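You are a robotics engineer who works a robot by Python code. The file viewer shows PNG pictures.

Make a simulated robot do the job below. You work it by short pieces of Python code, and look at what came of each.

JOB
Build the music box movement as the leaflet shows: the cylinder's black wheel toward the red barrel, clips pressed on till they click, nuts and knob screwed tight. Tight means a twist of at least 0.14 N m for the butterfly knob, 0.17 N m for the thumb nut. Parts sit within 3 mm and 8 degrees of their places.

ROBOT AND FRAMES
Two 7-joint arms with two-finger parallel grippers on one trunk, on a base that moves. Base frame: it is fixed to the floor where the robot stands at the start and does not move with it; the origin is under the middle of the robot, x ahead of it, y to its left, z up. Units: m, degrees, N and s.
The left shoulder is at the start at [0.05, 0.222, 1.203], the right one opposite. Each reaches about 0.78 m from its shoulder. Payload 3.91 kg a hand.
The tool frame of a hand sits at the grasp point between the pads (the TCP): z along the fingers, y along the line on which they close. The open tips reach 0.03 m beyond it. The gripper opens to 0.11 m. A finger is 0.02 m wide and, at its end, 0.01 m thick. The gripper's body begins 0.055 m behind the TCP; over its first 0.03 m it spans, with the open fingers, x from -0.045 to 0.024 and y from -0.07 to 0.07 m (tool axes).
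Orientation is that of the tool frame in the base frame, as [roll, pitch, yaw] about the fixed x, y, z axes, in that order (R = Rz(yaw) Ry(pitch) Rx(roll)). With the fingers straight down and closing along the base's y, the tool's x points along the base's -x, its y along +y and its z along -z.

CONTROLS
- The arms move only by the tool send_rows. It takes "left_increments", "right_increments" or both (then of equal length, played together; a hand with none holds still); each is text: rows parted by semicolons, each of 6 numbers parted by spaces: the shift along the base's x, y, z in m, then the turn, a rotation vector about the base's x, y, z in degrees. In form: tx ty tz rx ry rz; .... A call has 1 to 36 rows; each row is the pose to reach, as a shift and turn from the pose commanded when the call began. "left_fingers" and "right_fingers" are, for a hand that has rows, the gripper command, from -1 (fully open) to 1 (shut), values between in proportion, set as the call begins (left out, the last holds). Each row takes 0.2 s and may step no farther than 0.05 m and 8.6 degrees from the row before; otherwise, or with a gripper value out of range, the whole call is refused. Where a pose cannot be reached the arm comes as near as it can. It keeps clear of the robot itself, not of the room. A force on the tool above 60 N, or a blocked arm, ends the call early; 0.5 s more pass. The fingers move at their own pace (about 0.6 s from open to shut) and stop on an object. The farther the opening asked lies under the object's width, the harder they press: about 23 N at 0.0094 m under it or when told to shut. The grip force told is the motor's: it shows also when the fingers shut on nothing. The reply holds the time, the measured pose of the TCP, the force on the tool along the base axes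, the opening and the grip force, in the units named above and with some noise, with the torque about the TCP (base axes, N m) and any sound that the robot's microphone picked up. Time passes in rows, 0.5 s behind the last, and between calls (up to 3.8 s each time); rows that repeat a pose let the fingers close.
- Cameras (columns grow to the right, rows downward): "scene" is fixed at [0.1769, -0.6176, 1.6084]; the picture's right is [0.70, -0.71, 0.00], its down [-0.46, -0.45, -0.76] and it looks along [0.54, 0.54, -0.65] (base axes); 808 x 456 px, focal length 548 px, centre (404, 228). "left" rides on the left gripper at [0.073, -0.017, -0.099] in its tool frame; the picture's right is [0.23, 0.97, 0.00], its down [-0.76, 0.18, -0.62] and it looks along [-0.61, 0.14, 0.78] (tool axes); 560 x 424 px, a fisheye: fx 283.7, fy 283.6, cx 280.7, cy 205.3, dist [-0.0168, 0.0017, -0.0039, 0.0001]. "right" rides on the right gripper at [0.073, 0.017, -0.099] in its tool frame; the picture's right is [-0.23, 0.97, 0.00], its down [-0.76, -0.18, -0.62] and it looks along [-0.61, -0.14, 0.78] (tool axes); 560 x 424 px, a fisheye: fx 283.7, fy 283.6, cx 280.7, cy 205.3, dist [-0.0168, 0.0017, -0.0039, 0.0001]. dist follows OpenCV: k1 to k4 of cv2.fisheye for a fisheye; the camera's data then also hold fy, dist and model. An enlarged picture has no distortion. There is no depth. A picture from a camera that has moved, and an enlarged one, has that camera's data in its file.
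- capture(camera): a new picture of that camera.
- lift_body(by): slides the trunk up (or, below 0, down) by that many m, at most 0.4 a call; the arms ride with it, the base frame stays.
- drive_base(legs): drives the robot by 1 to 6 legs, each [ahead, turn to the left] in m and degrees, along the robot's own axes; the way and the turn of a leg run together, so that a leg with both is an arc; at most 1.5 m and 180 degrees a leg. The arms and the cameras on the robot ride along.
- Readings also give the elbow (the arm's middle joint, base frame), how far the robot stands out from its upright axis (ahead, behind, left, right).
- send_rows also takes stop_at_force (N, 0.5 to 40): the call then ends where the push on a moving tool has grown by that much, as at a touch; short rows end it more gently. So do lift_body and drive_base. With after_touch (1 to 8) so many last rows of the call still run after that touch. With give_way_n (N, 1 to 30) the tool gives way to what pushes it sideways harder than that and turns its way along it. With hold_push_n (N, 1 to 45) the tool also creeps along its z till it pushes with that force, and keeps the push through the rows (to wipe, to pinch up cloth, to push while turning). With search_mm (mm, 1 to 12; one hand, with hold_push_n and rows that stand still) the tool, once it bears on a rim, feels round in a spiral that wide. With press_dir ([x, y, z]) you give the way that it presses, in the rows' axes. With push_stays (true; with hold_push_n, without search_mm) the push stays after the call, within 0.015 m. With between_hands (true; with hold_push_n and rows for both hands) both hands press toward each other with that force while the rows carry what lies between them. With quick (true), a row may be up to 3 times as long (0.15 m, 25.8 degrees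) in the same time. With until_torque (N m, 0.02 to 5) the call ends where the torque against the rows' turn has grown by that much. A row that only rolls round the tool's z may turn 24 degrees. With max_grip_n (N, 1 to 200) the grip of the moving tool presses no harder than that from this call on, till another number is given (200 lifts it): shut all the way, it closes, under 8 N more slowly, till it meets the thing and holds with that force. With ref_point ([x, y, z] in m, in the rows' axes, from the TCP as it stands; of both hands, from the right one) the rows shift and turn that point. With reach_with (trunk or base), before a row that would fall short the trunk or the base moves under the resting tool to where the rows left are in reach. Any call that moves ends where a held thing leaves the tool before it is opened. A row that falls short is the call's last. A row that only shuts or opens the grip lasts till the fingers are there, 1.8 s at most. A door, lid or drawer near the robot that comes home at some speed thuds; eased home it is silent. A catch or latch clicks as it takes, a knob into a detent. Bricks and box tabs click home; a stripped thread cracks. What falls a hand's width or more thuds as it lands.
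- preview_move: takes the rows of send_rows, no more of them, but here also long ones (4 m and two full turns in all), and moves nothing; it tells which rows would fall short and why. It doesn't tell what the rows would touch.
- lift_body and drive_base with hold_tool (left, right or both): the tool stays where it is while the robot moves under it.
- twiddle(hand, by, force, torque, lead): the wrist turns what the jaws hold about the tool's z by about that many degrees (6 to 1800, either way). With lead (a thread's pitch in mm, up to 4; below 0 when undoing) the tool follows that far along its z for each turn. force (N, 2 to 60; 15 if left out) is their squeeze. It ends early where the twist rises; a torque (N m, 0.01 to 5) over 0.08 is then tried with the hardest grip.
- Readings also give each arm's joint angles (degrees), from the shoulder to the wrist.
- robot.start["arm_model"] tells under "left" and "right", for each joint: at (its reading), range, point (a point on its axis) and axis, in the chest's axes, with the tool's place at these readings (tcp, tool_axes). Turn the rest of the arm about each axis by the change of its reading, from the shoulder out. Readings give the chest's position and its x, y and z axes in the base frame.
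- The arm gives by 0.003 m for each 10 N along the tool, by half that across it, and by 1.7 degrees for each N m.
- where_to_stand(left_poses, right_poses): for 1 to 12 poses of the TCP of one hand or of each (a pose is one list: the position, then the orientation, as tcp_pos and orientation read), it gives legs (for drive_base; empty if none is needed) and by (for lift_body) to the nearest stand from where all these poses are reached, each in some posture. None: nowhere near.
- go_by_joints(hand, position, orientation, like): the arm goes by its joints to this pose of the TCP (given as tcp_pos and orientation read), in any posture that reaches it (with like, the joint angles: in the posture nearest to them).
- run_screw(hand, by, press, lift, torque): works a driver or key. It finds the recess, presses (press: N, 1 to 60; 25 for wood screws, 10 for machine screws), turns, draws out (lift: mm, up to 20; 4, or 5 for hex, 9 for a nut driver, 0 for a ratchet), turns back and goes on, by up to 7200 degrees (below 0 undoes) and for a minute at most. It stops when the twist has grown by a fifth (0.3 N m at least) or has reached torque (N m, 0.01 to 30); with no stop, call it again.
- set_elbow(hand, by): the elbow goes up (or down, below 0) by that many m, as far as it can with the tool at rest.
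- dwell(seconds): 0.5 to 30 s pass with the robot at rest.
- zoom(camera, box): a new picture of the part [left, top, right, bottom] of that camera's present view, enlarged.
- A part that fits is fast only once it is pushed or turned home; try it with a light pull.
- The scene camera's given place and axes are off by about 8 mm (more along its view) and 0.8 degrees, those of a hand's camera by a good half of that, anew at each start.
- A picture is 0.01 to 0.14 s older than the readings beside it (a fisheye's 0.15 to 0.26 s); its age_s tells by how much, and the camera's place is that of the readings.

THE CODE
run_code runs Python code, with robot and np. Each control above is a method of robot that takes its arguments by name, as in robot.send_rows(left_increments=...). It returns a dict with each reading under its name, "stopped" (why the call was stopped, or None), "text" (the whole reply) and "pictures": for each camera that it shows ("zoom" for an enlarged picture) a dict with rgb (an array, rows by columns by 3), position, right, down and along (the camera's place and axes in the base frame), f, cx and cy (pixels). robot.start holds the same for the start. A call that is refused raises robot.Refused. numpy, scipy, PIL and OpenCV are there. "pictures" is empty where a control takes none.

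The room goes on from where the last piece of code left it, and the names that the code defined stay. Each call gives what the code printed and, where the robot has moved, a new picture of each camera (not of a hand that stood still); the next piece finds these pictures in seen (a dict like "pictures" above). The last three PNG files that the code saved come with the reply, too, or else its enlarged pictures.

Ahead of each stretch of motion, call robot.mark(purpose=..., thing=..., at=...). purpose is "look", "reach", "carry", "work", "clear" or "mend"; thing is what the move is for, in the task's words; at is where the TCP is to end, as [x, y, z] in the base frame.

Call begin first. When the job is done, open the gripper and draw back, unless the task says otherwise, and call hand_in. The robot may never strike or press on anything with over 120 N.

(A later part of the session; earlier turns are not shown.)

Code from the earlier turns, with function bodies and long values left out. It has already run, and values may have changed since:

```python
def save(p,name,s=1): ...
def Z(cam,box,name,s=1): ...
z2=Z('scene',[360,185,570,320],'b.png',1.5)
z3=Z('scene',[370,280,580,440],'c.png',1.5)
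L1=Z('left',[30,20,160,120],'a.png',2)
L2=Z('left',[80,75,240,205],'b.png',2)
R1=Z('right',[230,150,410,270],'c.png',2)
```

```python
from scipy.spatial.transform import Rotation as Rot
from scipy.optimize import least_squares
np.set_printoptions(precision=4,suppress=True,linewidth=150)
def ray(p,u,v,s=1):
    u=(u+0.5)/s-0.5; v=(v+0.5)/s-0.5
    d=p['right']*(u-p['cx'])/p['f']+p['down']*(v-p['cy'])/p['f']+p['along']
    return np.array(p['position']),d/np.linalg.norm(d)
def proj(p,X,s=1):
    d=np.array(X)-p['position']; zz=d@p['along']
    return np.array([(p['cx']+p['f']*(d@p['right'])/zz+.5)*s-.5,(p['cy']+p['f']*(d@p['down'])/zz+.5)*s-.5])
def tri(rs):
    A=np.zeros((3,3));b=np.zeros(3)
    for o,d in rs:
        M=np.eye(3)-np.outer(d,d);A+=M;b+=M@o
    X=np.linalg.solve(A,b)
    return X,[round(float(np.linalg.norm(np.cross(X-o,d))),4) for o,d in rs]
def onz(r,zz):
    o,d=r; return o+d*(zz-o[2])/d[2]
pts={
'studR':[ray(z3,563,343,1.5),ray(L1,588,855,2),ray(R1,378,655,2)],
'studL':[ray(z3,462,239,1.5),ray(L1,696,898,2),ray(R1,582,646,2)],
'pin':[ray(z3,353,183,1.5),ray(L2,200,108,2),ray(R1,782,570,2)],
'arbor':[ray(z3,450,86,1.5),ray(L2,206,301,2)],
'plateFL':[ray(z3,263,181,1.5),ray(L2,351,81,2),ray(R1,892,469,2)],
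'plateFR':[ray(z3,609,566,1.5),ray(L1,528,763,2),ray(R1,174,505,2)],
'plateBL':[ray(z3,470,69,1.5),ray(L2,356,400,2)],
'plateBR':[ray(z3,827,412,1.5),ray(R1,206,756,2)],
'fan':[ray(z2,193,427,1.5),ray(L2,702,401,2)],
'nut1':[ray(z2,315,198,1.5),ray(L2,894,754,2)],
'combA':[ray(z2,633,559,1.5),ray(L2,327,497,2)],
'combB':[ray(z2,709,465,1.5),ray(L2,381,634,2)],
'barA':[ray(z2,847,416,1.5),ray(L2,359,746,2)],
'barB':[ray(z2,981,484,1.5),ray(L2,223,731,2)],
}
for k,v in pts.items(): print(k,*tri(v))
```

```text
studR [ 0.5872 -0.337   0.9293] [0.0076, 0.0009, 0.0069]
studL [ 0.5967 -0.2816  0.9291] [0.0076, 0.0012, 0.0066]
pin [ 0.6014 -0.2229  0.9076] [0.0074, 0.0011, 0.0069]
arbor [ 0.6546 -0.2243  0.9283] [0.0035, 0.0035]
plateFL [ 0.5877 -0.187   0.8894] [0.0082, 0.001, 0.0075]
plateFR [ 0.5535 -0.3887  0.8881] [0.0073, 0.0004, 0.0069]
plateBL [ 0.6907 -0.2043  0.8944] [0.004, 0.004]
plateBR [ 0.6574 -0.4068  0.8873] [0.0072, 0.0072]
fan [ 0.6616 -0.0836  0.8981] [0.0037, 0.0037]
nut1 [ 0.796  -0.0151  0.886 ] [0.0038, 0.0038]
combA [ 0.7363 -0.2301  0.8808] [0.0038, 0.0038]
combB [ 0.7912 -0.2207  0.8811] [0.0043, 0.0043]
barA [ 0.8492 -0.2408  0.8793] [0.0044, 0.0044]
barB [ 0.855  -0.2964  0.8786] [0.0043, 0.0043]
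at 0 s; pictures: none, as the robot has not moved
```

```python
def fray(p,u,v):
    K=np.array([[p['f'],0,p['cx']],[0,p['fy'],p['cy']],[0,0,1]])
    x=(u-p['cx'])/p['f'];y=(v-p['cy'])/p['fy'];td=np.hypot(x,y);t=td;k=p['dist']
    for i in range(20): t=td/(1+k[0]*t**2+k[1]*t**4+k[2]*t**6+k[3]*t**8)
    d=p['right']*np.sin(t)*x/td+p['down']*np.sin(t)*y/td+p['along']*np.cos(t)
    return np.array(p['position']),d/np.linalg.norm(d)
S0=robot.start['pictures']['scene'];Lf=robot.start['pictures']['left'];Rf=robot.start['pictures']['right']
for n,uv in dict(tabR=(47,173),tabM=(280,146),tabL=(544,148),trayFR=(220,165),trayFL=(497,160)).items(): print('R',n,onz(fray(Rf,*uv),0.872))
for n,uv in dict(tabL=(344,87),trayFL=(254,59),trayFR=(41,14),trayBR=(38,150),trayBL=(205,208),wallL=(256,250),leafL=(213,216),leafR=(73,169)).items(): print('L',n,onz(fray(Lf,*uv),0.872))
for n,uv in dict(trayBR=(639,345),trayBL=(443,193),leafL=(444,189),leafR=(590,294),backL=(470,137),back2=(808,350),front=(420,456),front2=(358,365)).items(): print('S',n,onz(ray(S0,*uv),0.872))
print('leaf top R',tri([ray(S0,684,148),fray(Lf,35,273)]))
for zz in (1.1,1.15,1.2,1.25,1.3,1.35):
    print(zz,onz(ray(S0,380,0),zz),onz(ray(S0,808,210),zz),onz(fray(Lf,0,281),zz),onz(fray(Lf,35,299),zz))
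save(S0,'a.png',2);save(Lf,'b.png',2);save(Rf,'c.png',2)
```

```text
R tabR [ 0.3792 -0.8146  0.872 ]
R tabM [ 0.4628 -0.3341  0.872 ]
R tabL [0.5509 0.2235 0.872 ]
R trayFR [ 0.4724 -0.4348  0.872 ]
R trayFL [0.5613 0.0725 0.872 ]
L tabL [0.5776 0.2441 0.872 ]
L trayFL [0.5654 0.068  0.872 ]
L trayFR [ 0.4777 -0.4477  0.872 ]
L trayBR [ 0.8477 -0.5031  0.872 ]
L trayBL [0.9364 0.0124 0.872 ]
L wallL [1.0554 0.1616 0.872 ]
L leafL [0.9579 0.0344 0.872 ]
L leafR [ 0.8909 -0.3725  0.872 ]
S trayBR [ 0.8576 -0.496   0.872 ]
S trayBL [0.9473 0.0169 0.872 ]
S leafL [0.9604 0.0253 0.872 ]
S leafR [ 0.9034 -0.3786  0.872 ]
S backL [1.1792 0.1282 0.872 ]
S back2 [ 1.0433 -0.6994  0.872 ]
S front [ 0.4628 -0.3678  0.872 ]
S front2 [ 0.5035 -0.1927  0.872 ]
leaf top R (array([ 1.0473, -0.4042,  1.1242]), [0.0047, 0.0047])
1.1 [1.2722 0.555  1.1   ] [ 1.0596 -0.5971  1.1   ] [ 1.2776 -0.7532  1.1   ] [ 1.2818 -0.5529  1.1   ]
1.15 [1.1645 0.4397 1.15  ] [ 0.9728 -0.5991  1.15  ] [ 1.1437 -0.6116  1.15  ] [ 1.1472 -0.4447  1.15  ]
1.2 [1.0568 0.3244 1.2   ] [ 0.886  -0.6011  1.2   ] [ 1.0098 -0.47    1.2   ] [ 1.0126 -0.3364  1.2   ]
1.25 [0.9491 0.209  1.25  ] [ 0.7992 -0.6031  1.25  ] [ 0.876  -0.3284  1.25  ] [ 0.8781 -0.2282  1.25  ]
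1.3 [0.8413 0.0937 1.3   ] [ 0.7124 -0.6052  1.3   ] [ 0.7421 -0.1868  1.3   ] [ 0.7435 -0.1199  1.3   ]
1.35 [ 0.7336 -0.0216  1.35  ] [ 0.6255 -0.6072  1.35  ] [ 0.6082 -0.0452  1.35  ] [ 0.6089 -0.0117  1.35  ]
at 0 s; pictures: a.png, b.png, c.png
```

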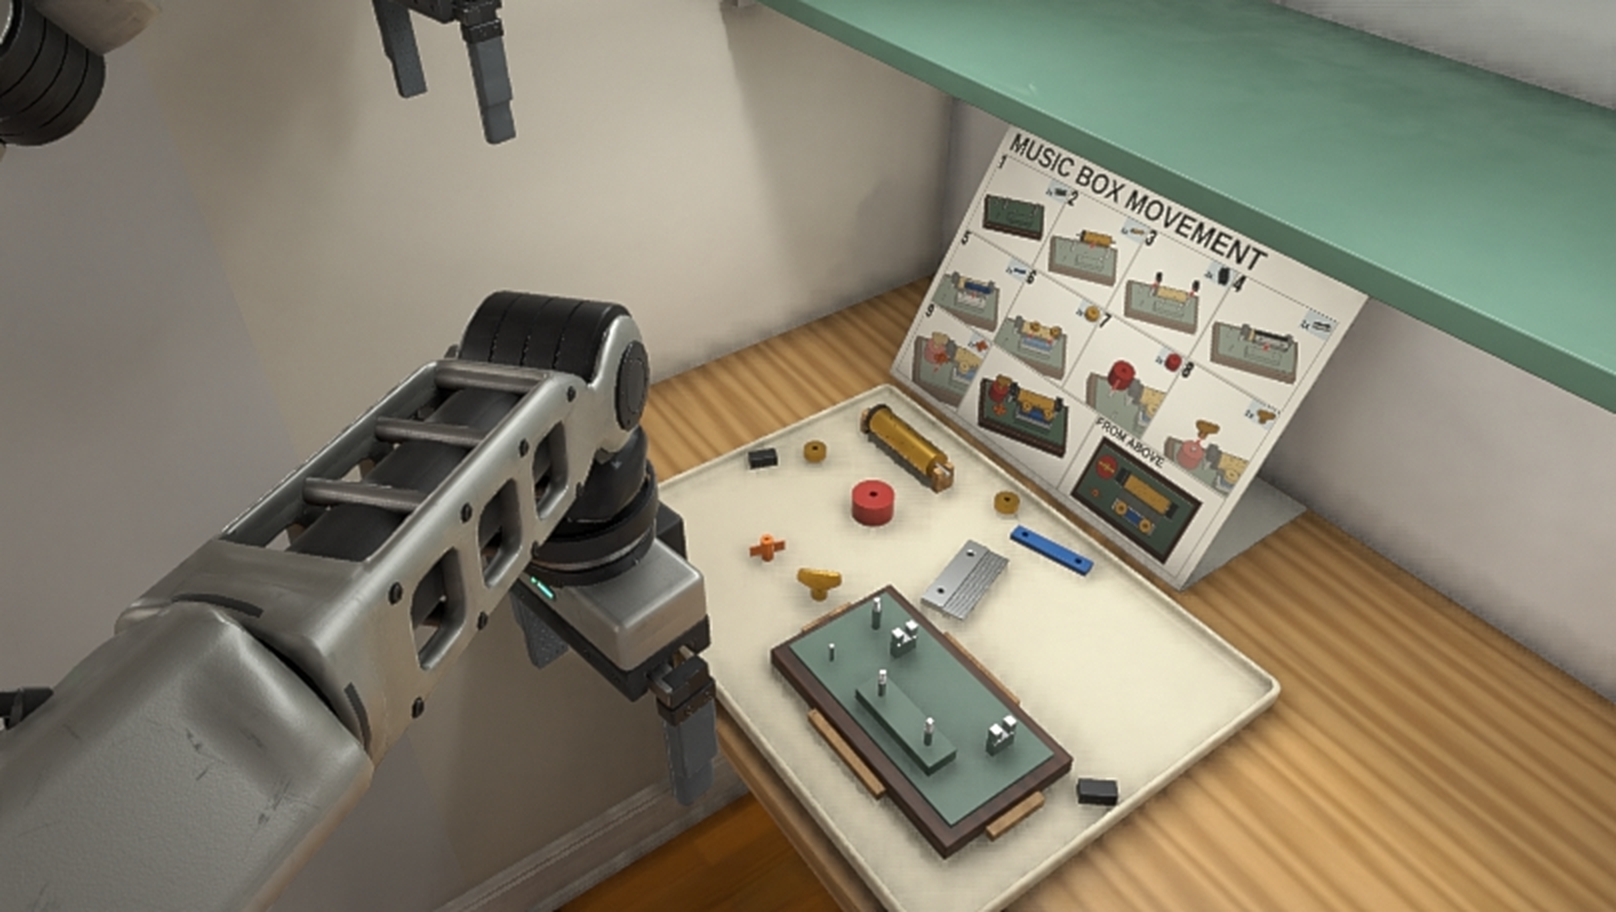

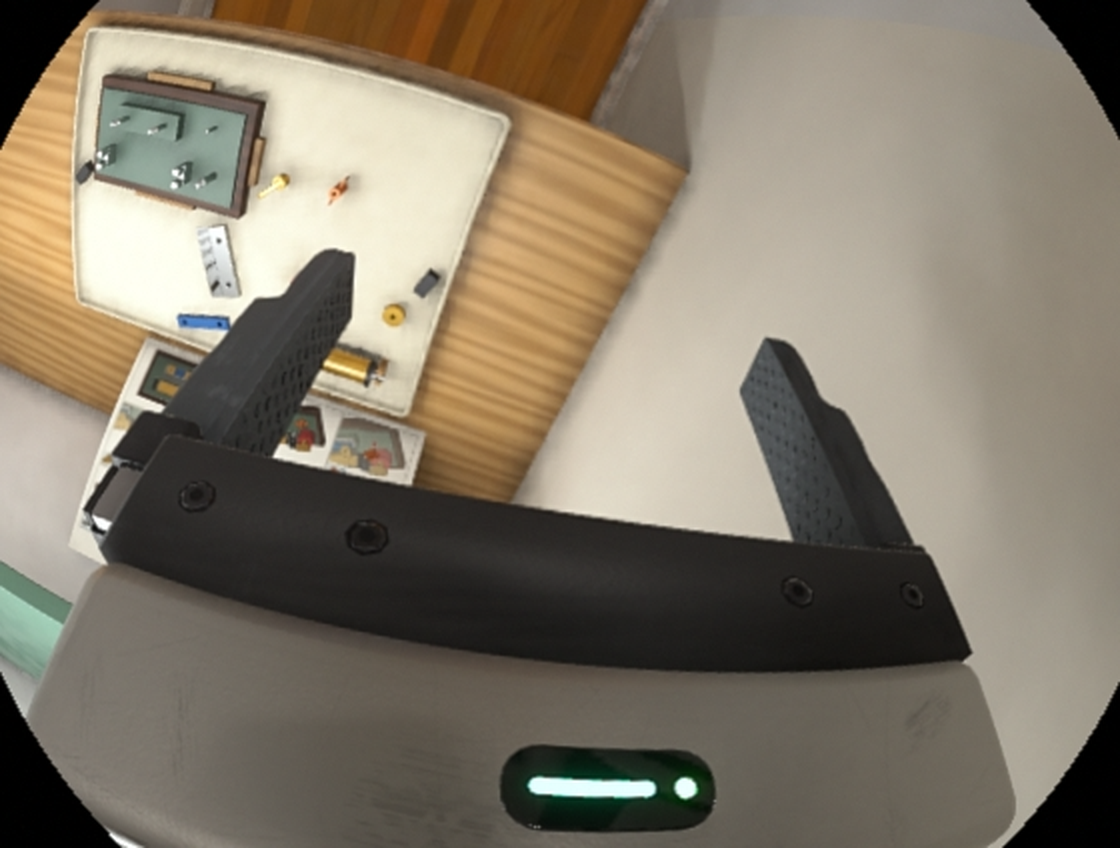

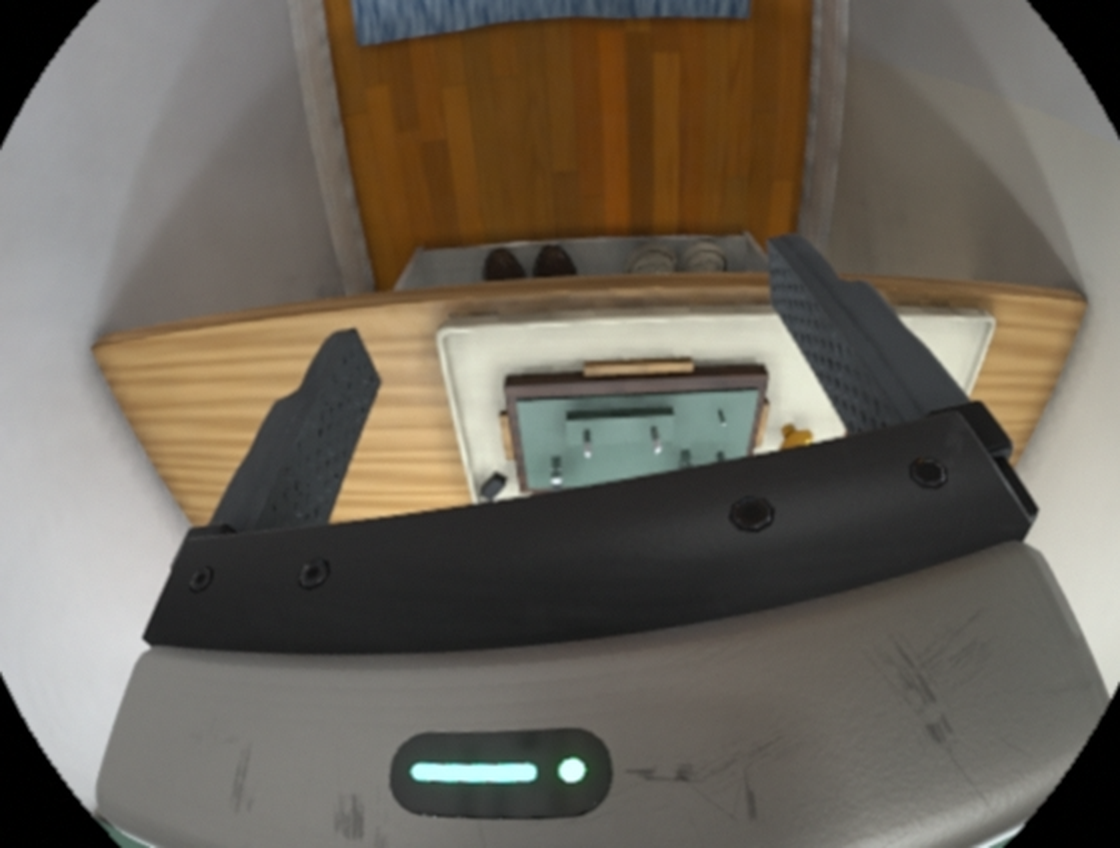

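```python
Sa=Z('scene',[365,195,500,271],'a.png',2)
Sb=Z('scene',[440,238,575,314],'b.png',2)
Sc=Z('scene',[360,260,495,336],'c.png',2)
P=[[0.87,-0.08,0.90],[0.76,0.01,0.89],[0.795,-0.015,0.89],[0.875,-0.2,0.89],[0.852,-0.27,0.89],[0.655,-0.445,0.89],[0.587,-0.337,0.93],[0.587,-0.337,1.0],[0.60,-0.223,0.92],[0.66,-0.083,0.9]]
poses=[p+[180,0,170] for p in P]
print(robot.where_to_stand(right_poses=poses)['text'])
print(robot.where_to_stand(left_poses=poses)['text'])
print(robot.where_to_stand(left_poses=[poses[i] for i in (0,1,2,6,8,9)],right_poses=[poses[i] for i in (3,4,5,6,7)])['text'])
```

```text
legs: [[0.0, -14.0], [0.3092, 0.0], [0.0, 29.0]]
by: -0.2
legs: [[0.0, -36.9], [0.375, 0.0], [0.0, 6.9]]
by: 0.0
legs: [[0.0, -11.3], [0.3824, 0.0], [0.0, -3.7]]
by: -0.1
at 0 s; pictures: scene, a.png, b.png, c.png
```

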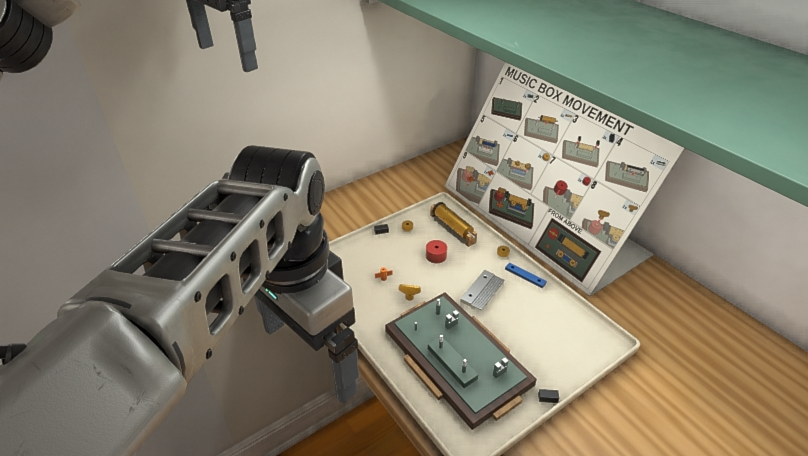

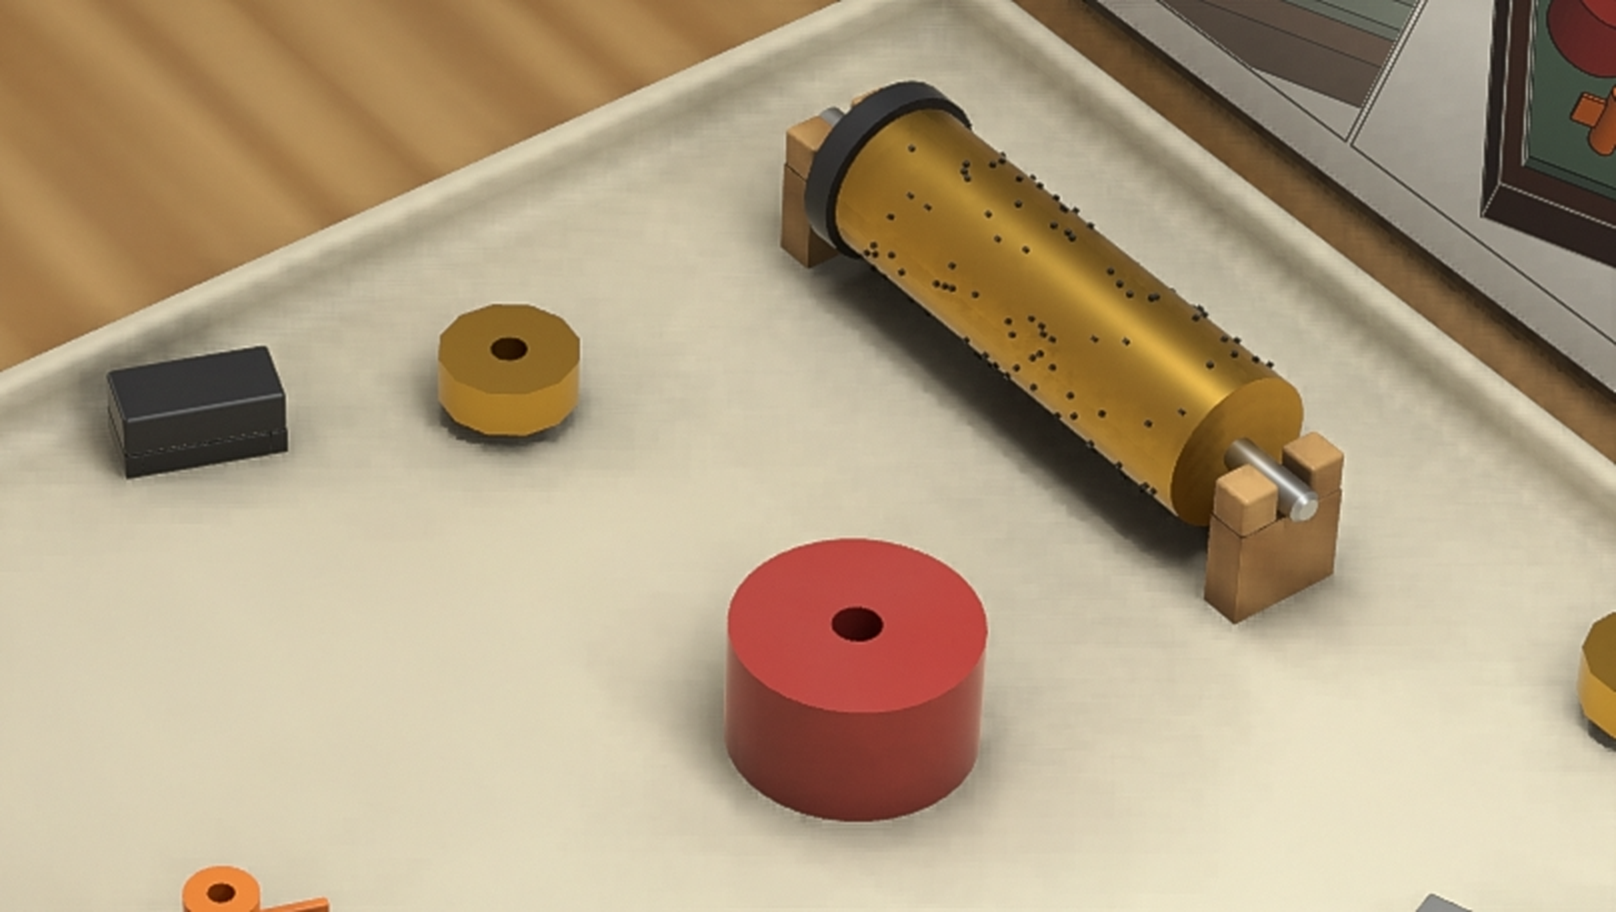

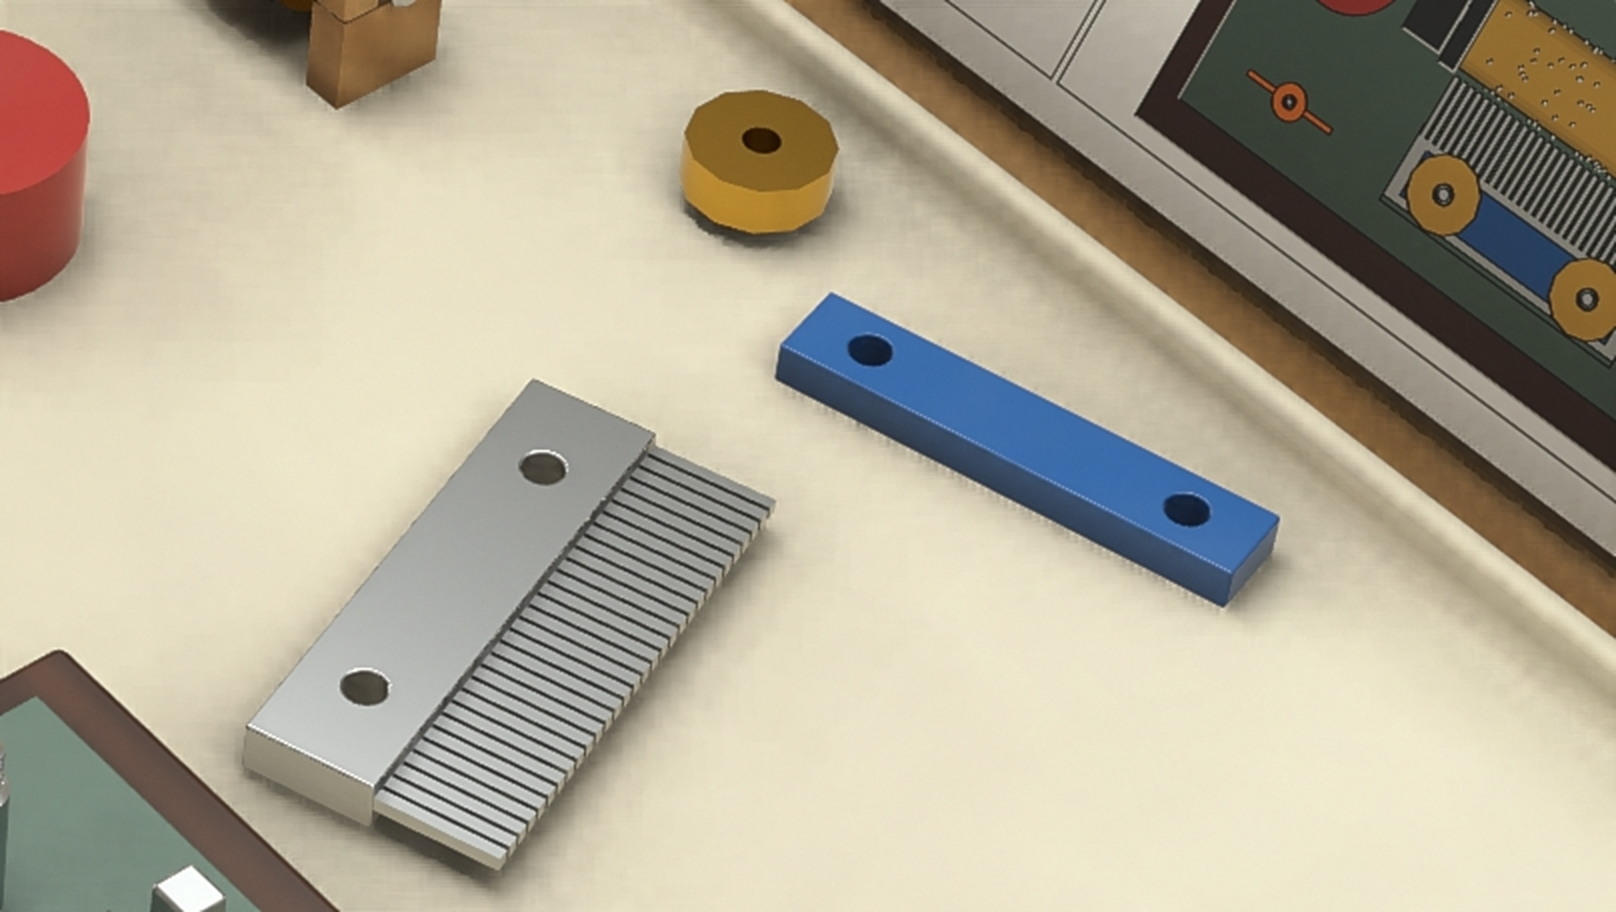

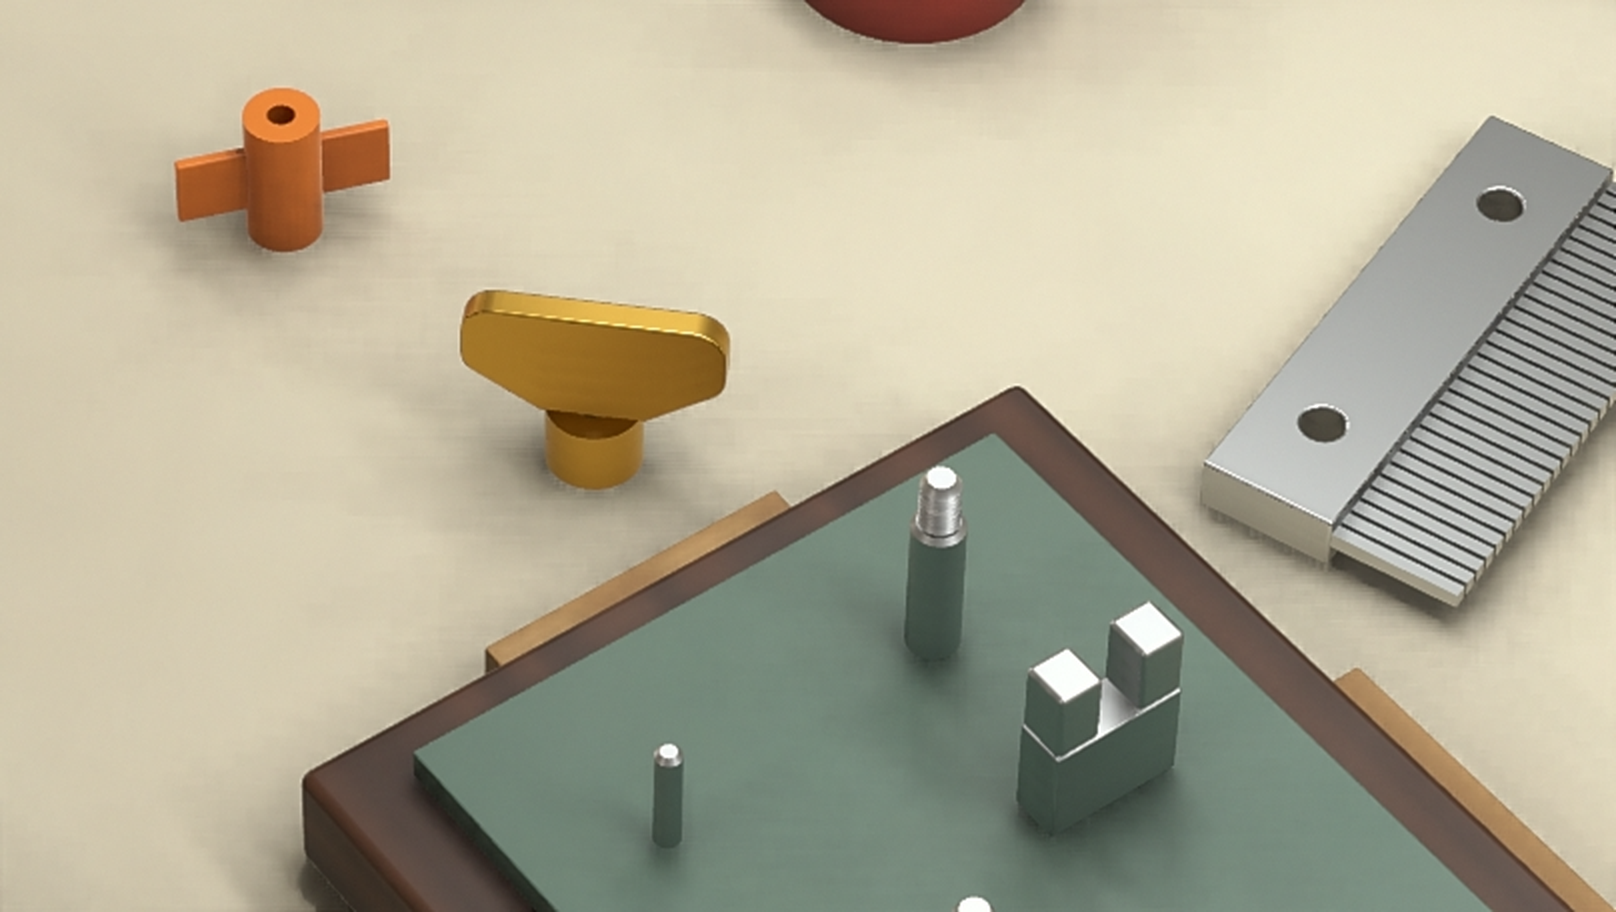

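```python
Sd=Z('scene',[405,325,540,401],'a.png',2)
Se=Z('scene',[445,355,580,431],'b.png',2)
R2=Z('right',[280,195,370,245],'c.png',2)
r=robot.capture(camera='right'); print(r.keys()); print(r['text'])
r=robot.zoom(camera='right',box=[280,195,370,245]); print(r['text'])
for i in range(4):
    p=robot.capture(camera='right')['pictures']['right']; print(p['position'],p['right'],p['along'])
```

```text
dict_keys(['stopped', 'text', 'taken', 'pictures'])
taken
5.96 times; it has an f, cx and cy of its own
[ 0.2752 -0.2893  1.2584] [0.2281 0.9737 0.0007] [ 0.6064 -0.1415 -0.7824]
[ 0.2752 -0.2893  1.2584] [0.2281 0.9737 0.0007] [ 0.6064 -0.1415 -0.7824]
[ 0.2752 -0.2893  1.2584] [0.2281 0.9737 0.0007] [ 0.6064 -0.1415 -0.7824]
[ 0.2752 -0.2893  1.2584] [0.2281 0.9737 0.0007] [ 0.6064 -0.1415 -0.7824]
at 0 s; pictures: a.png, b.png, c.png
```

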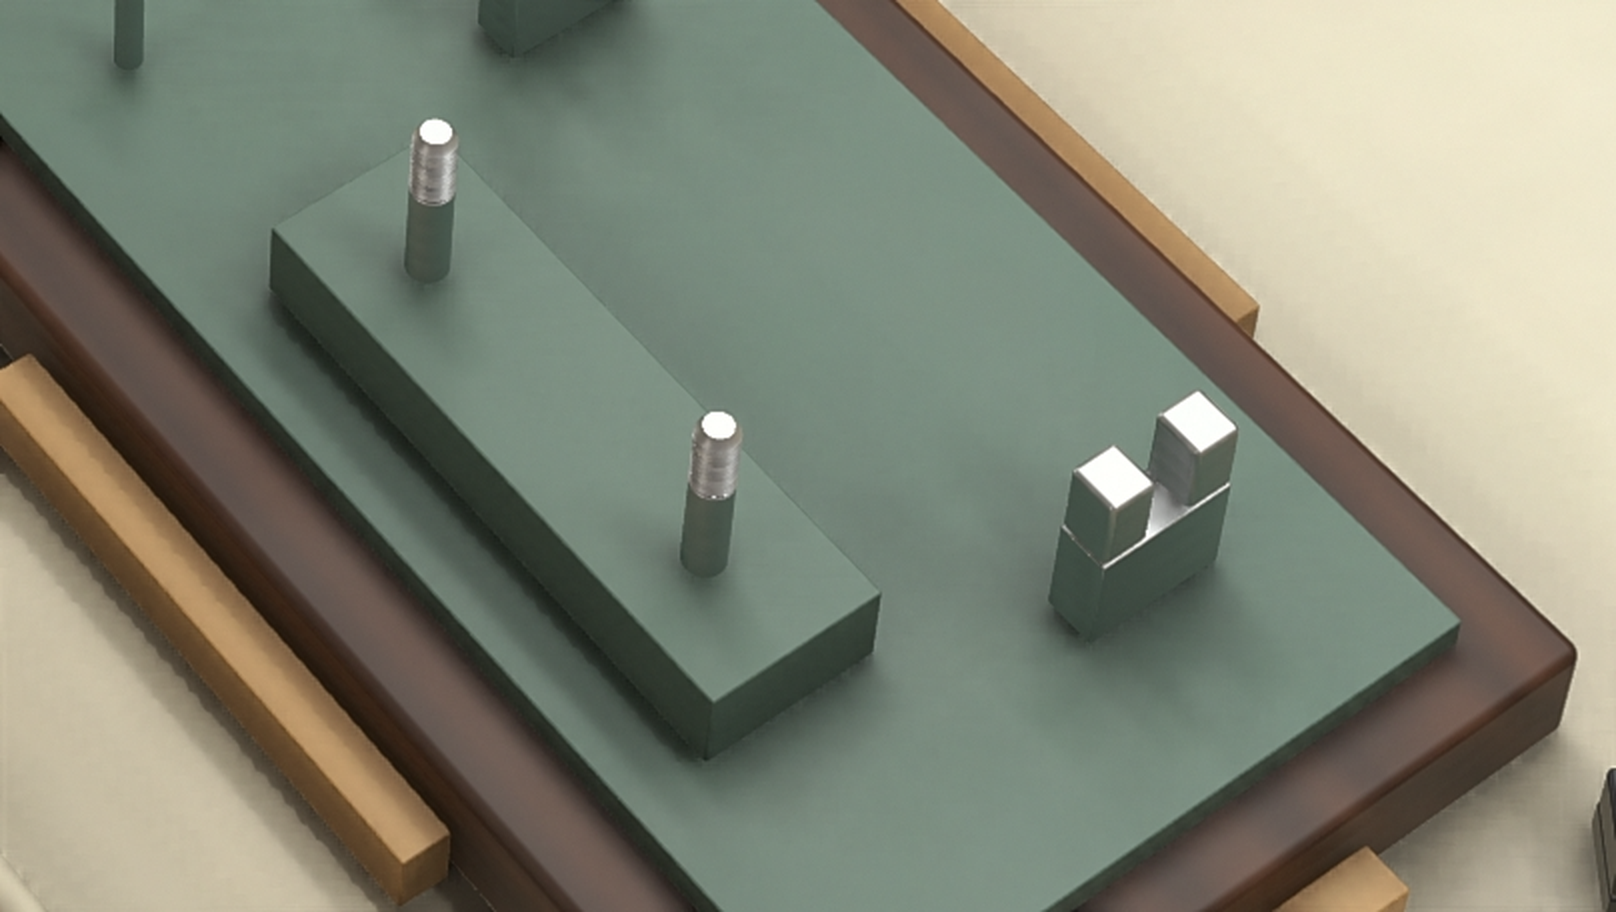

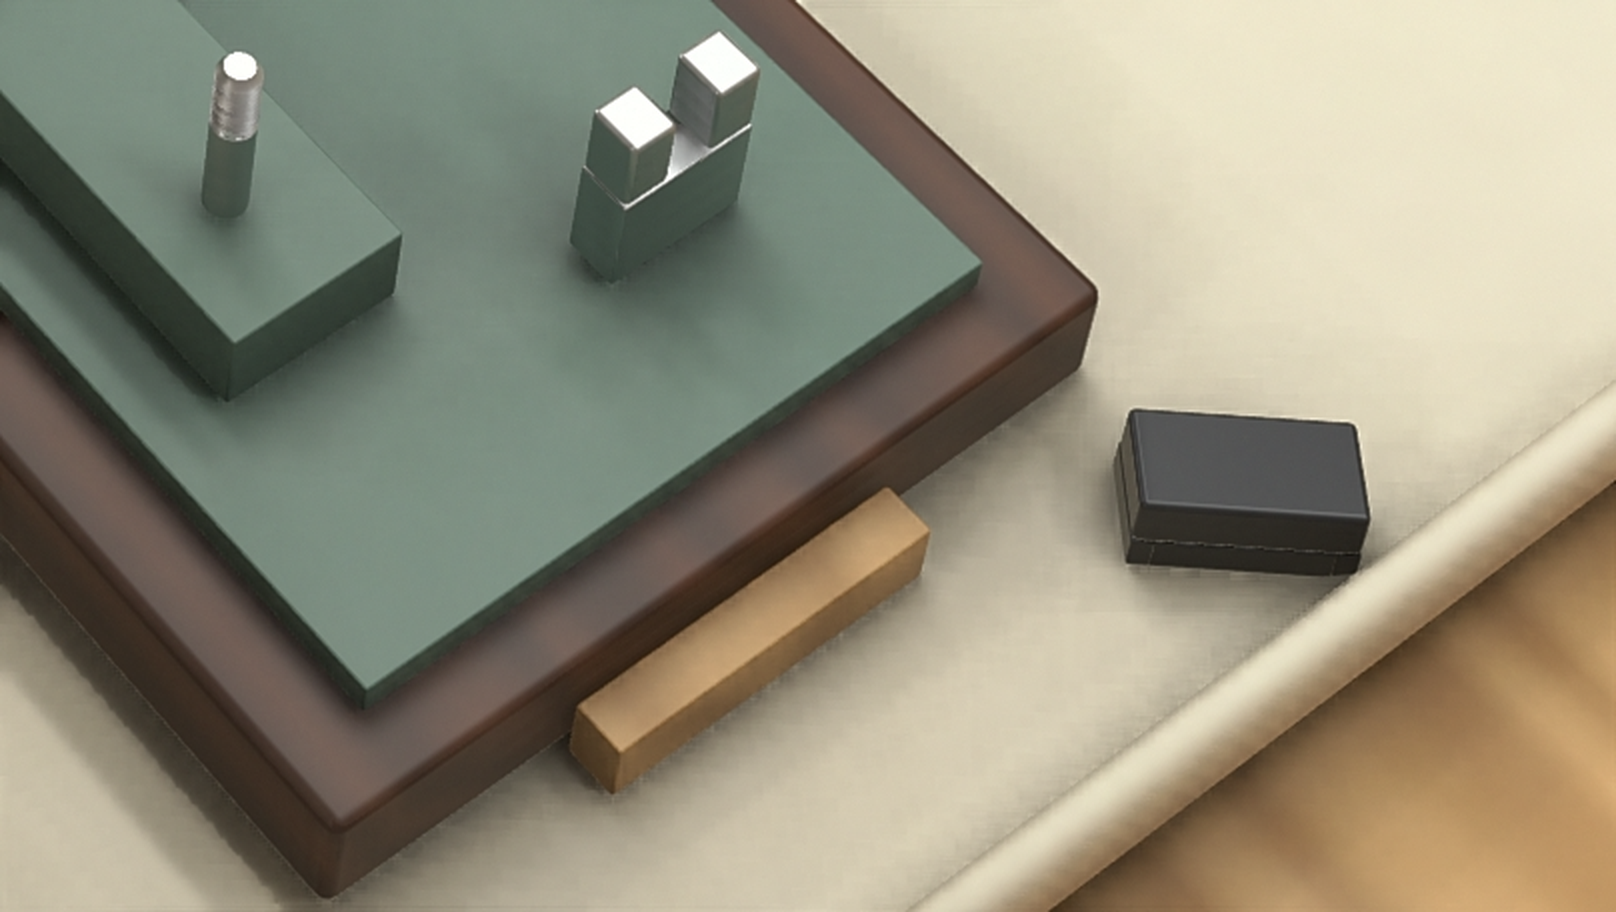

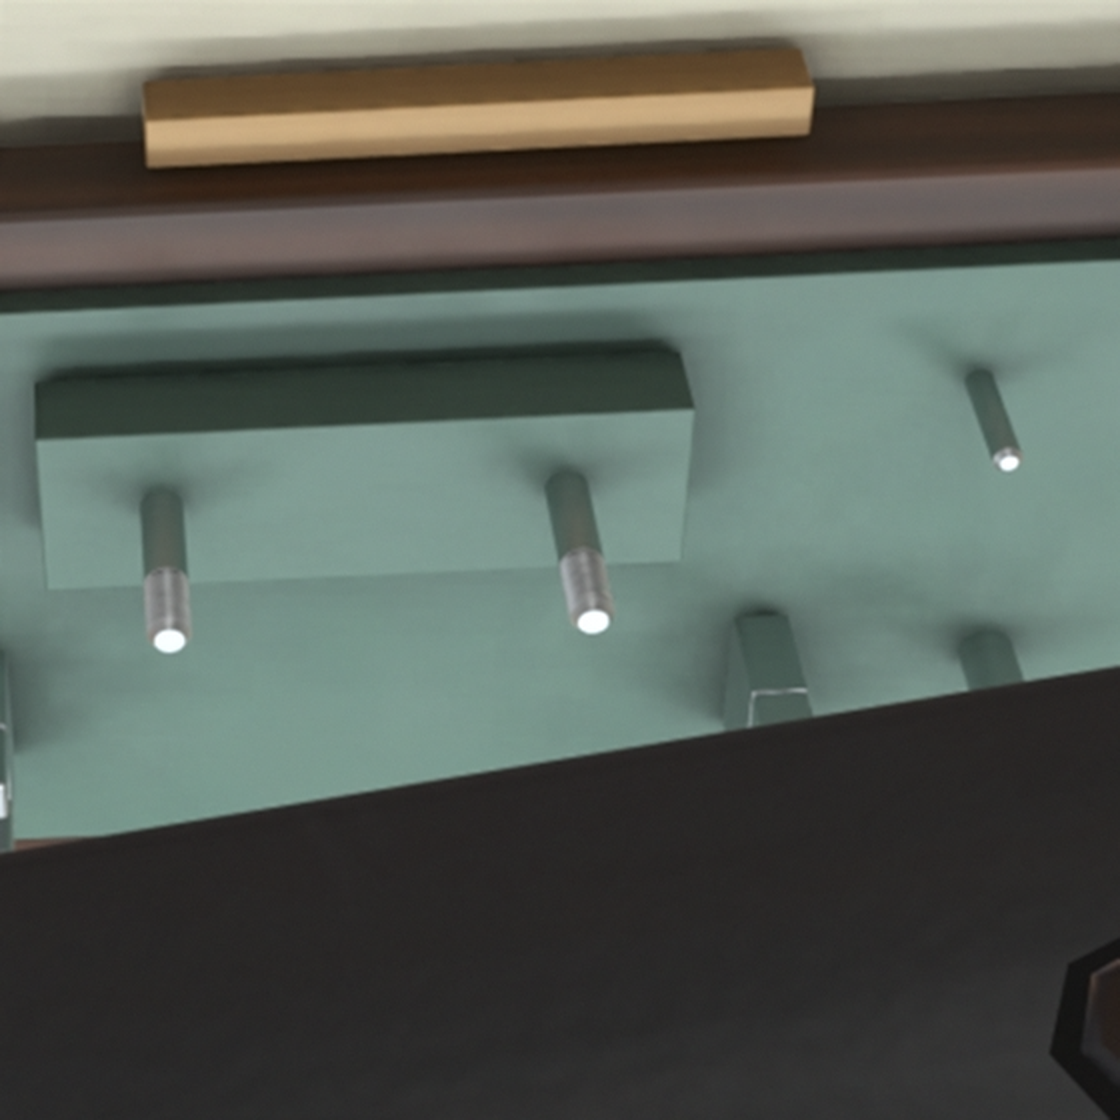

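```python
L3=Z('left',[62,55,122,108],'a.png',2)
L4=Z('left',[88,85,180,170],'b.png',2)
L5=Z('left',[158,130,225,197],'c.png',2)
```

```text
at 0 s; pictures: a.png, b.png, c.png
```

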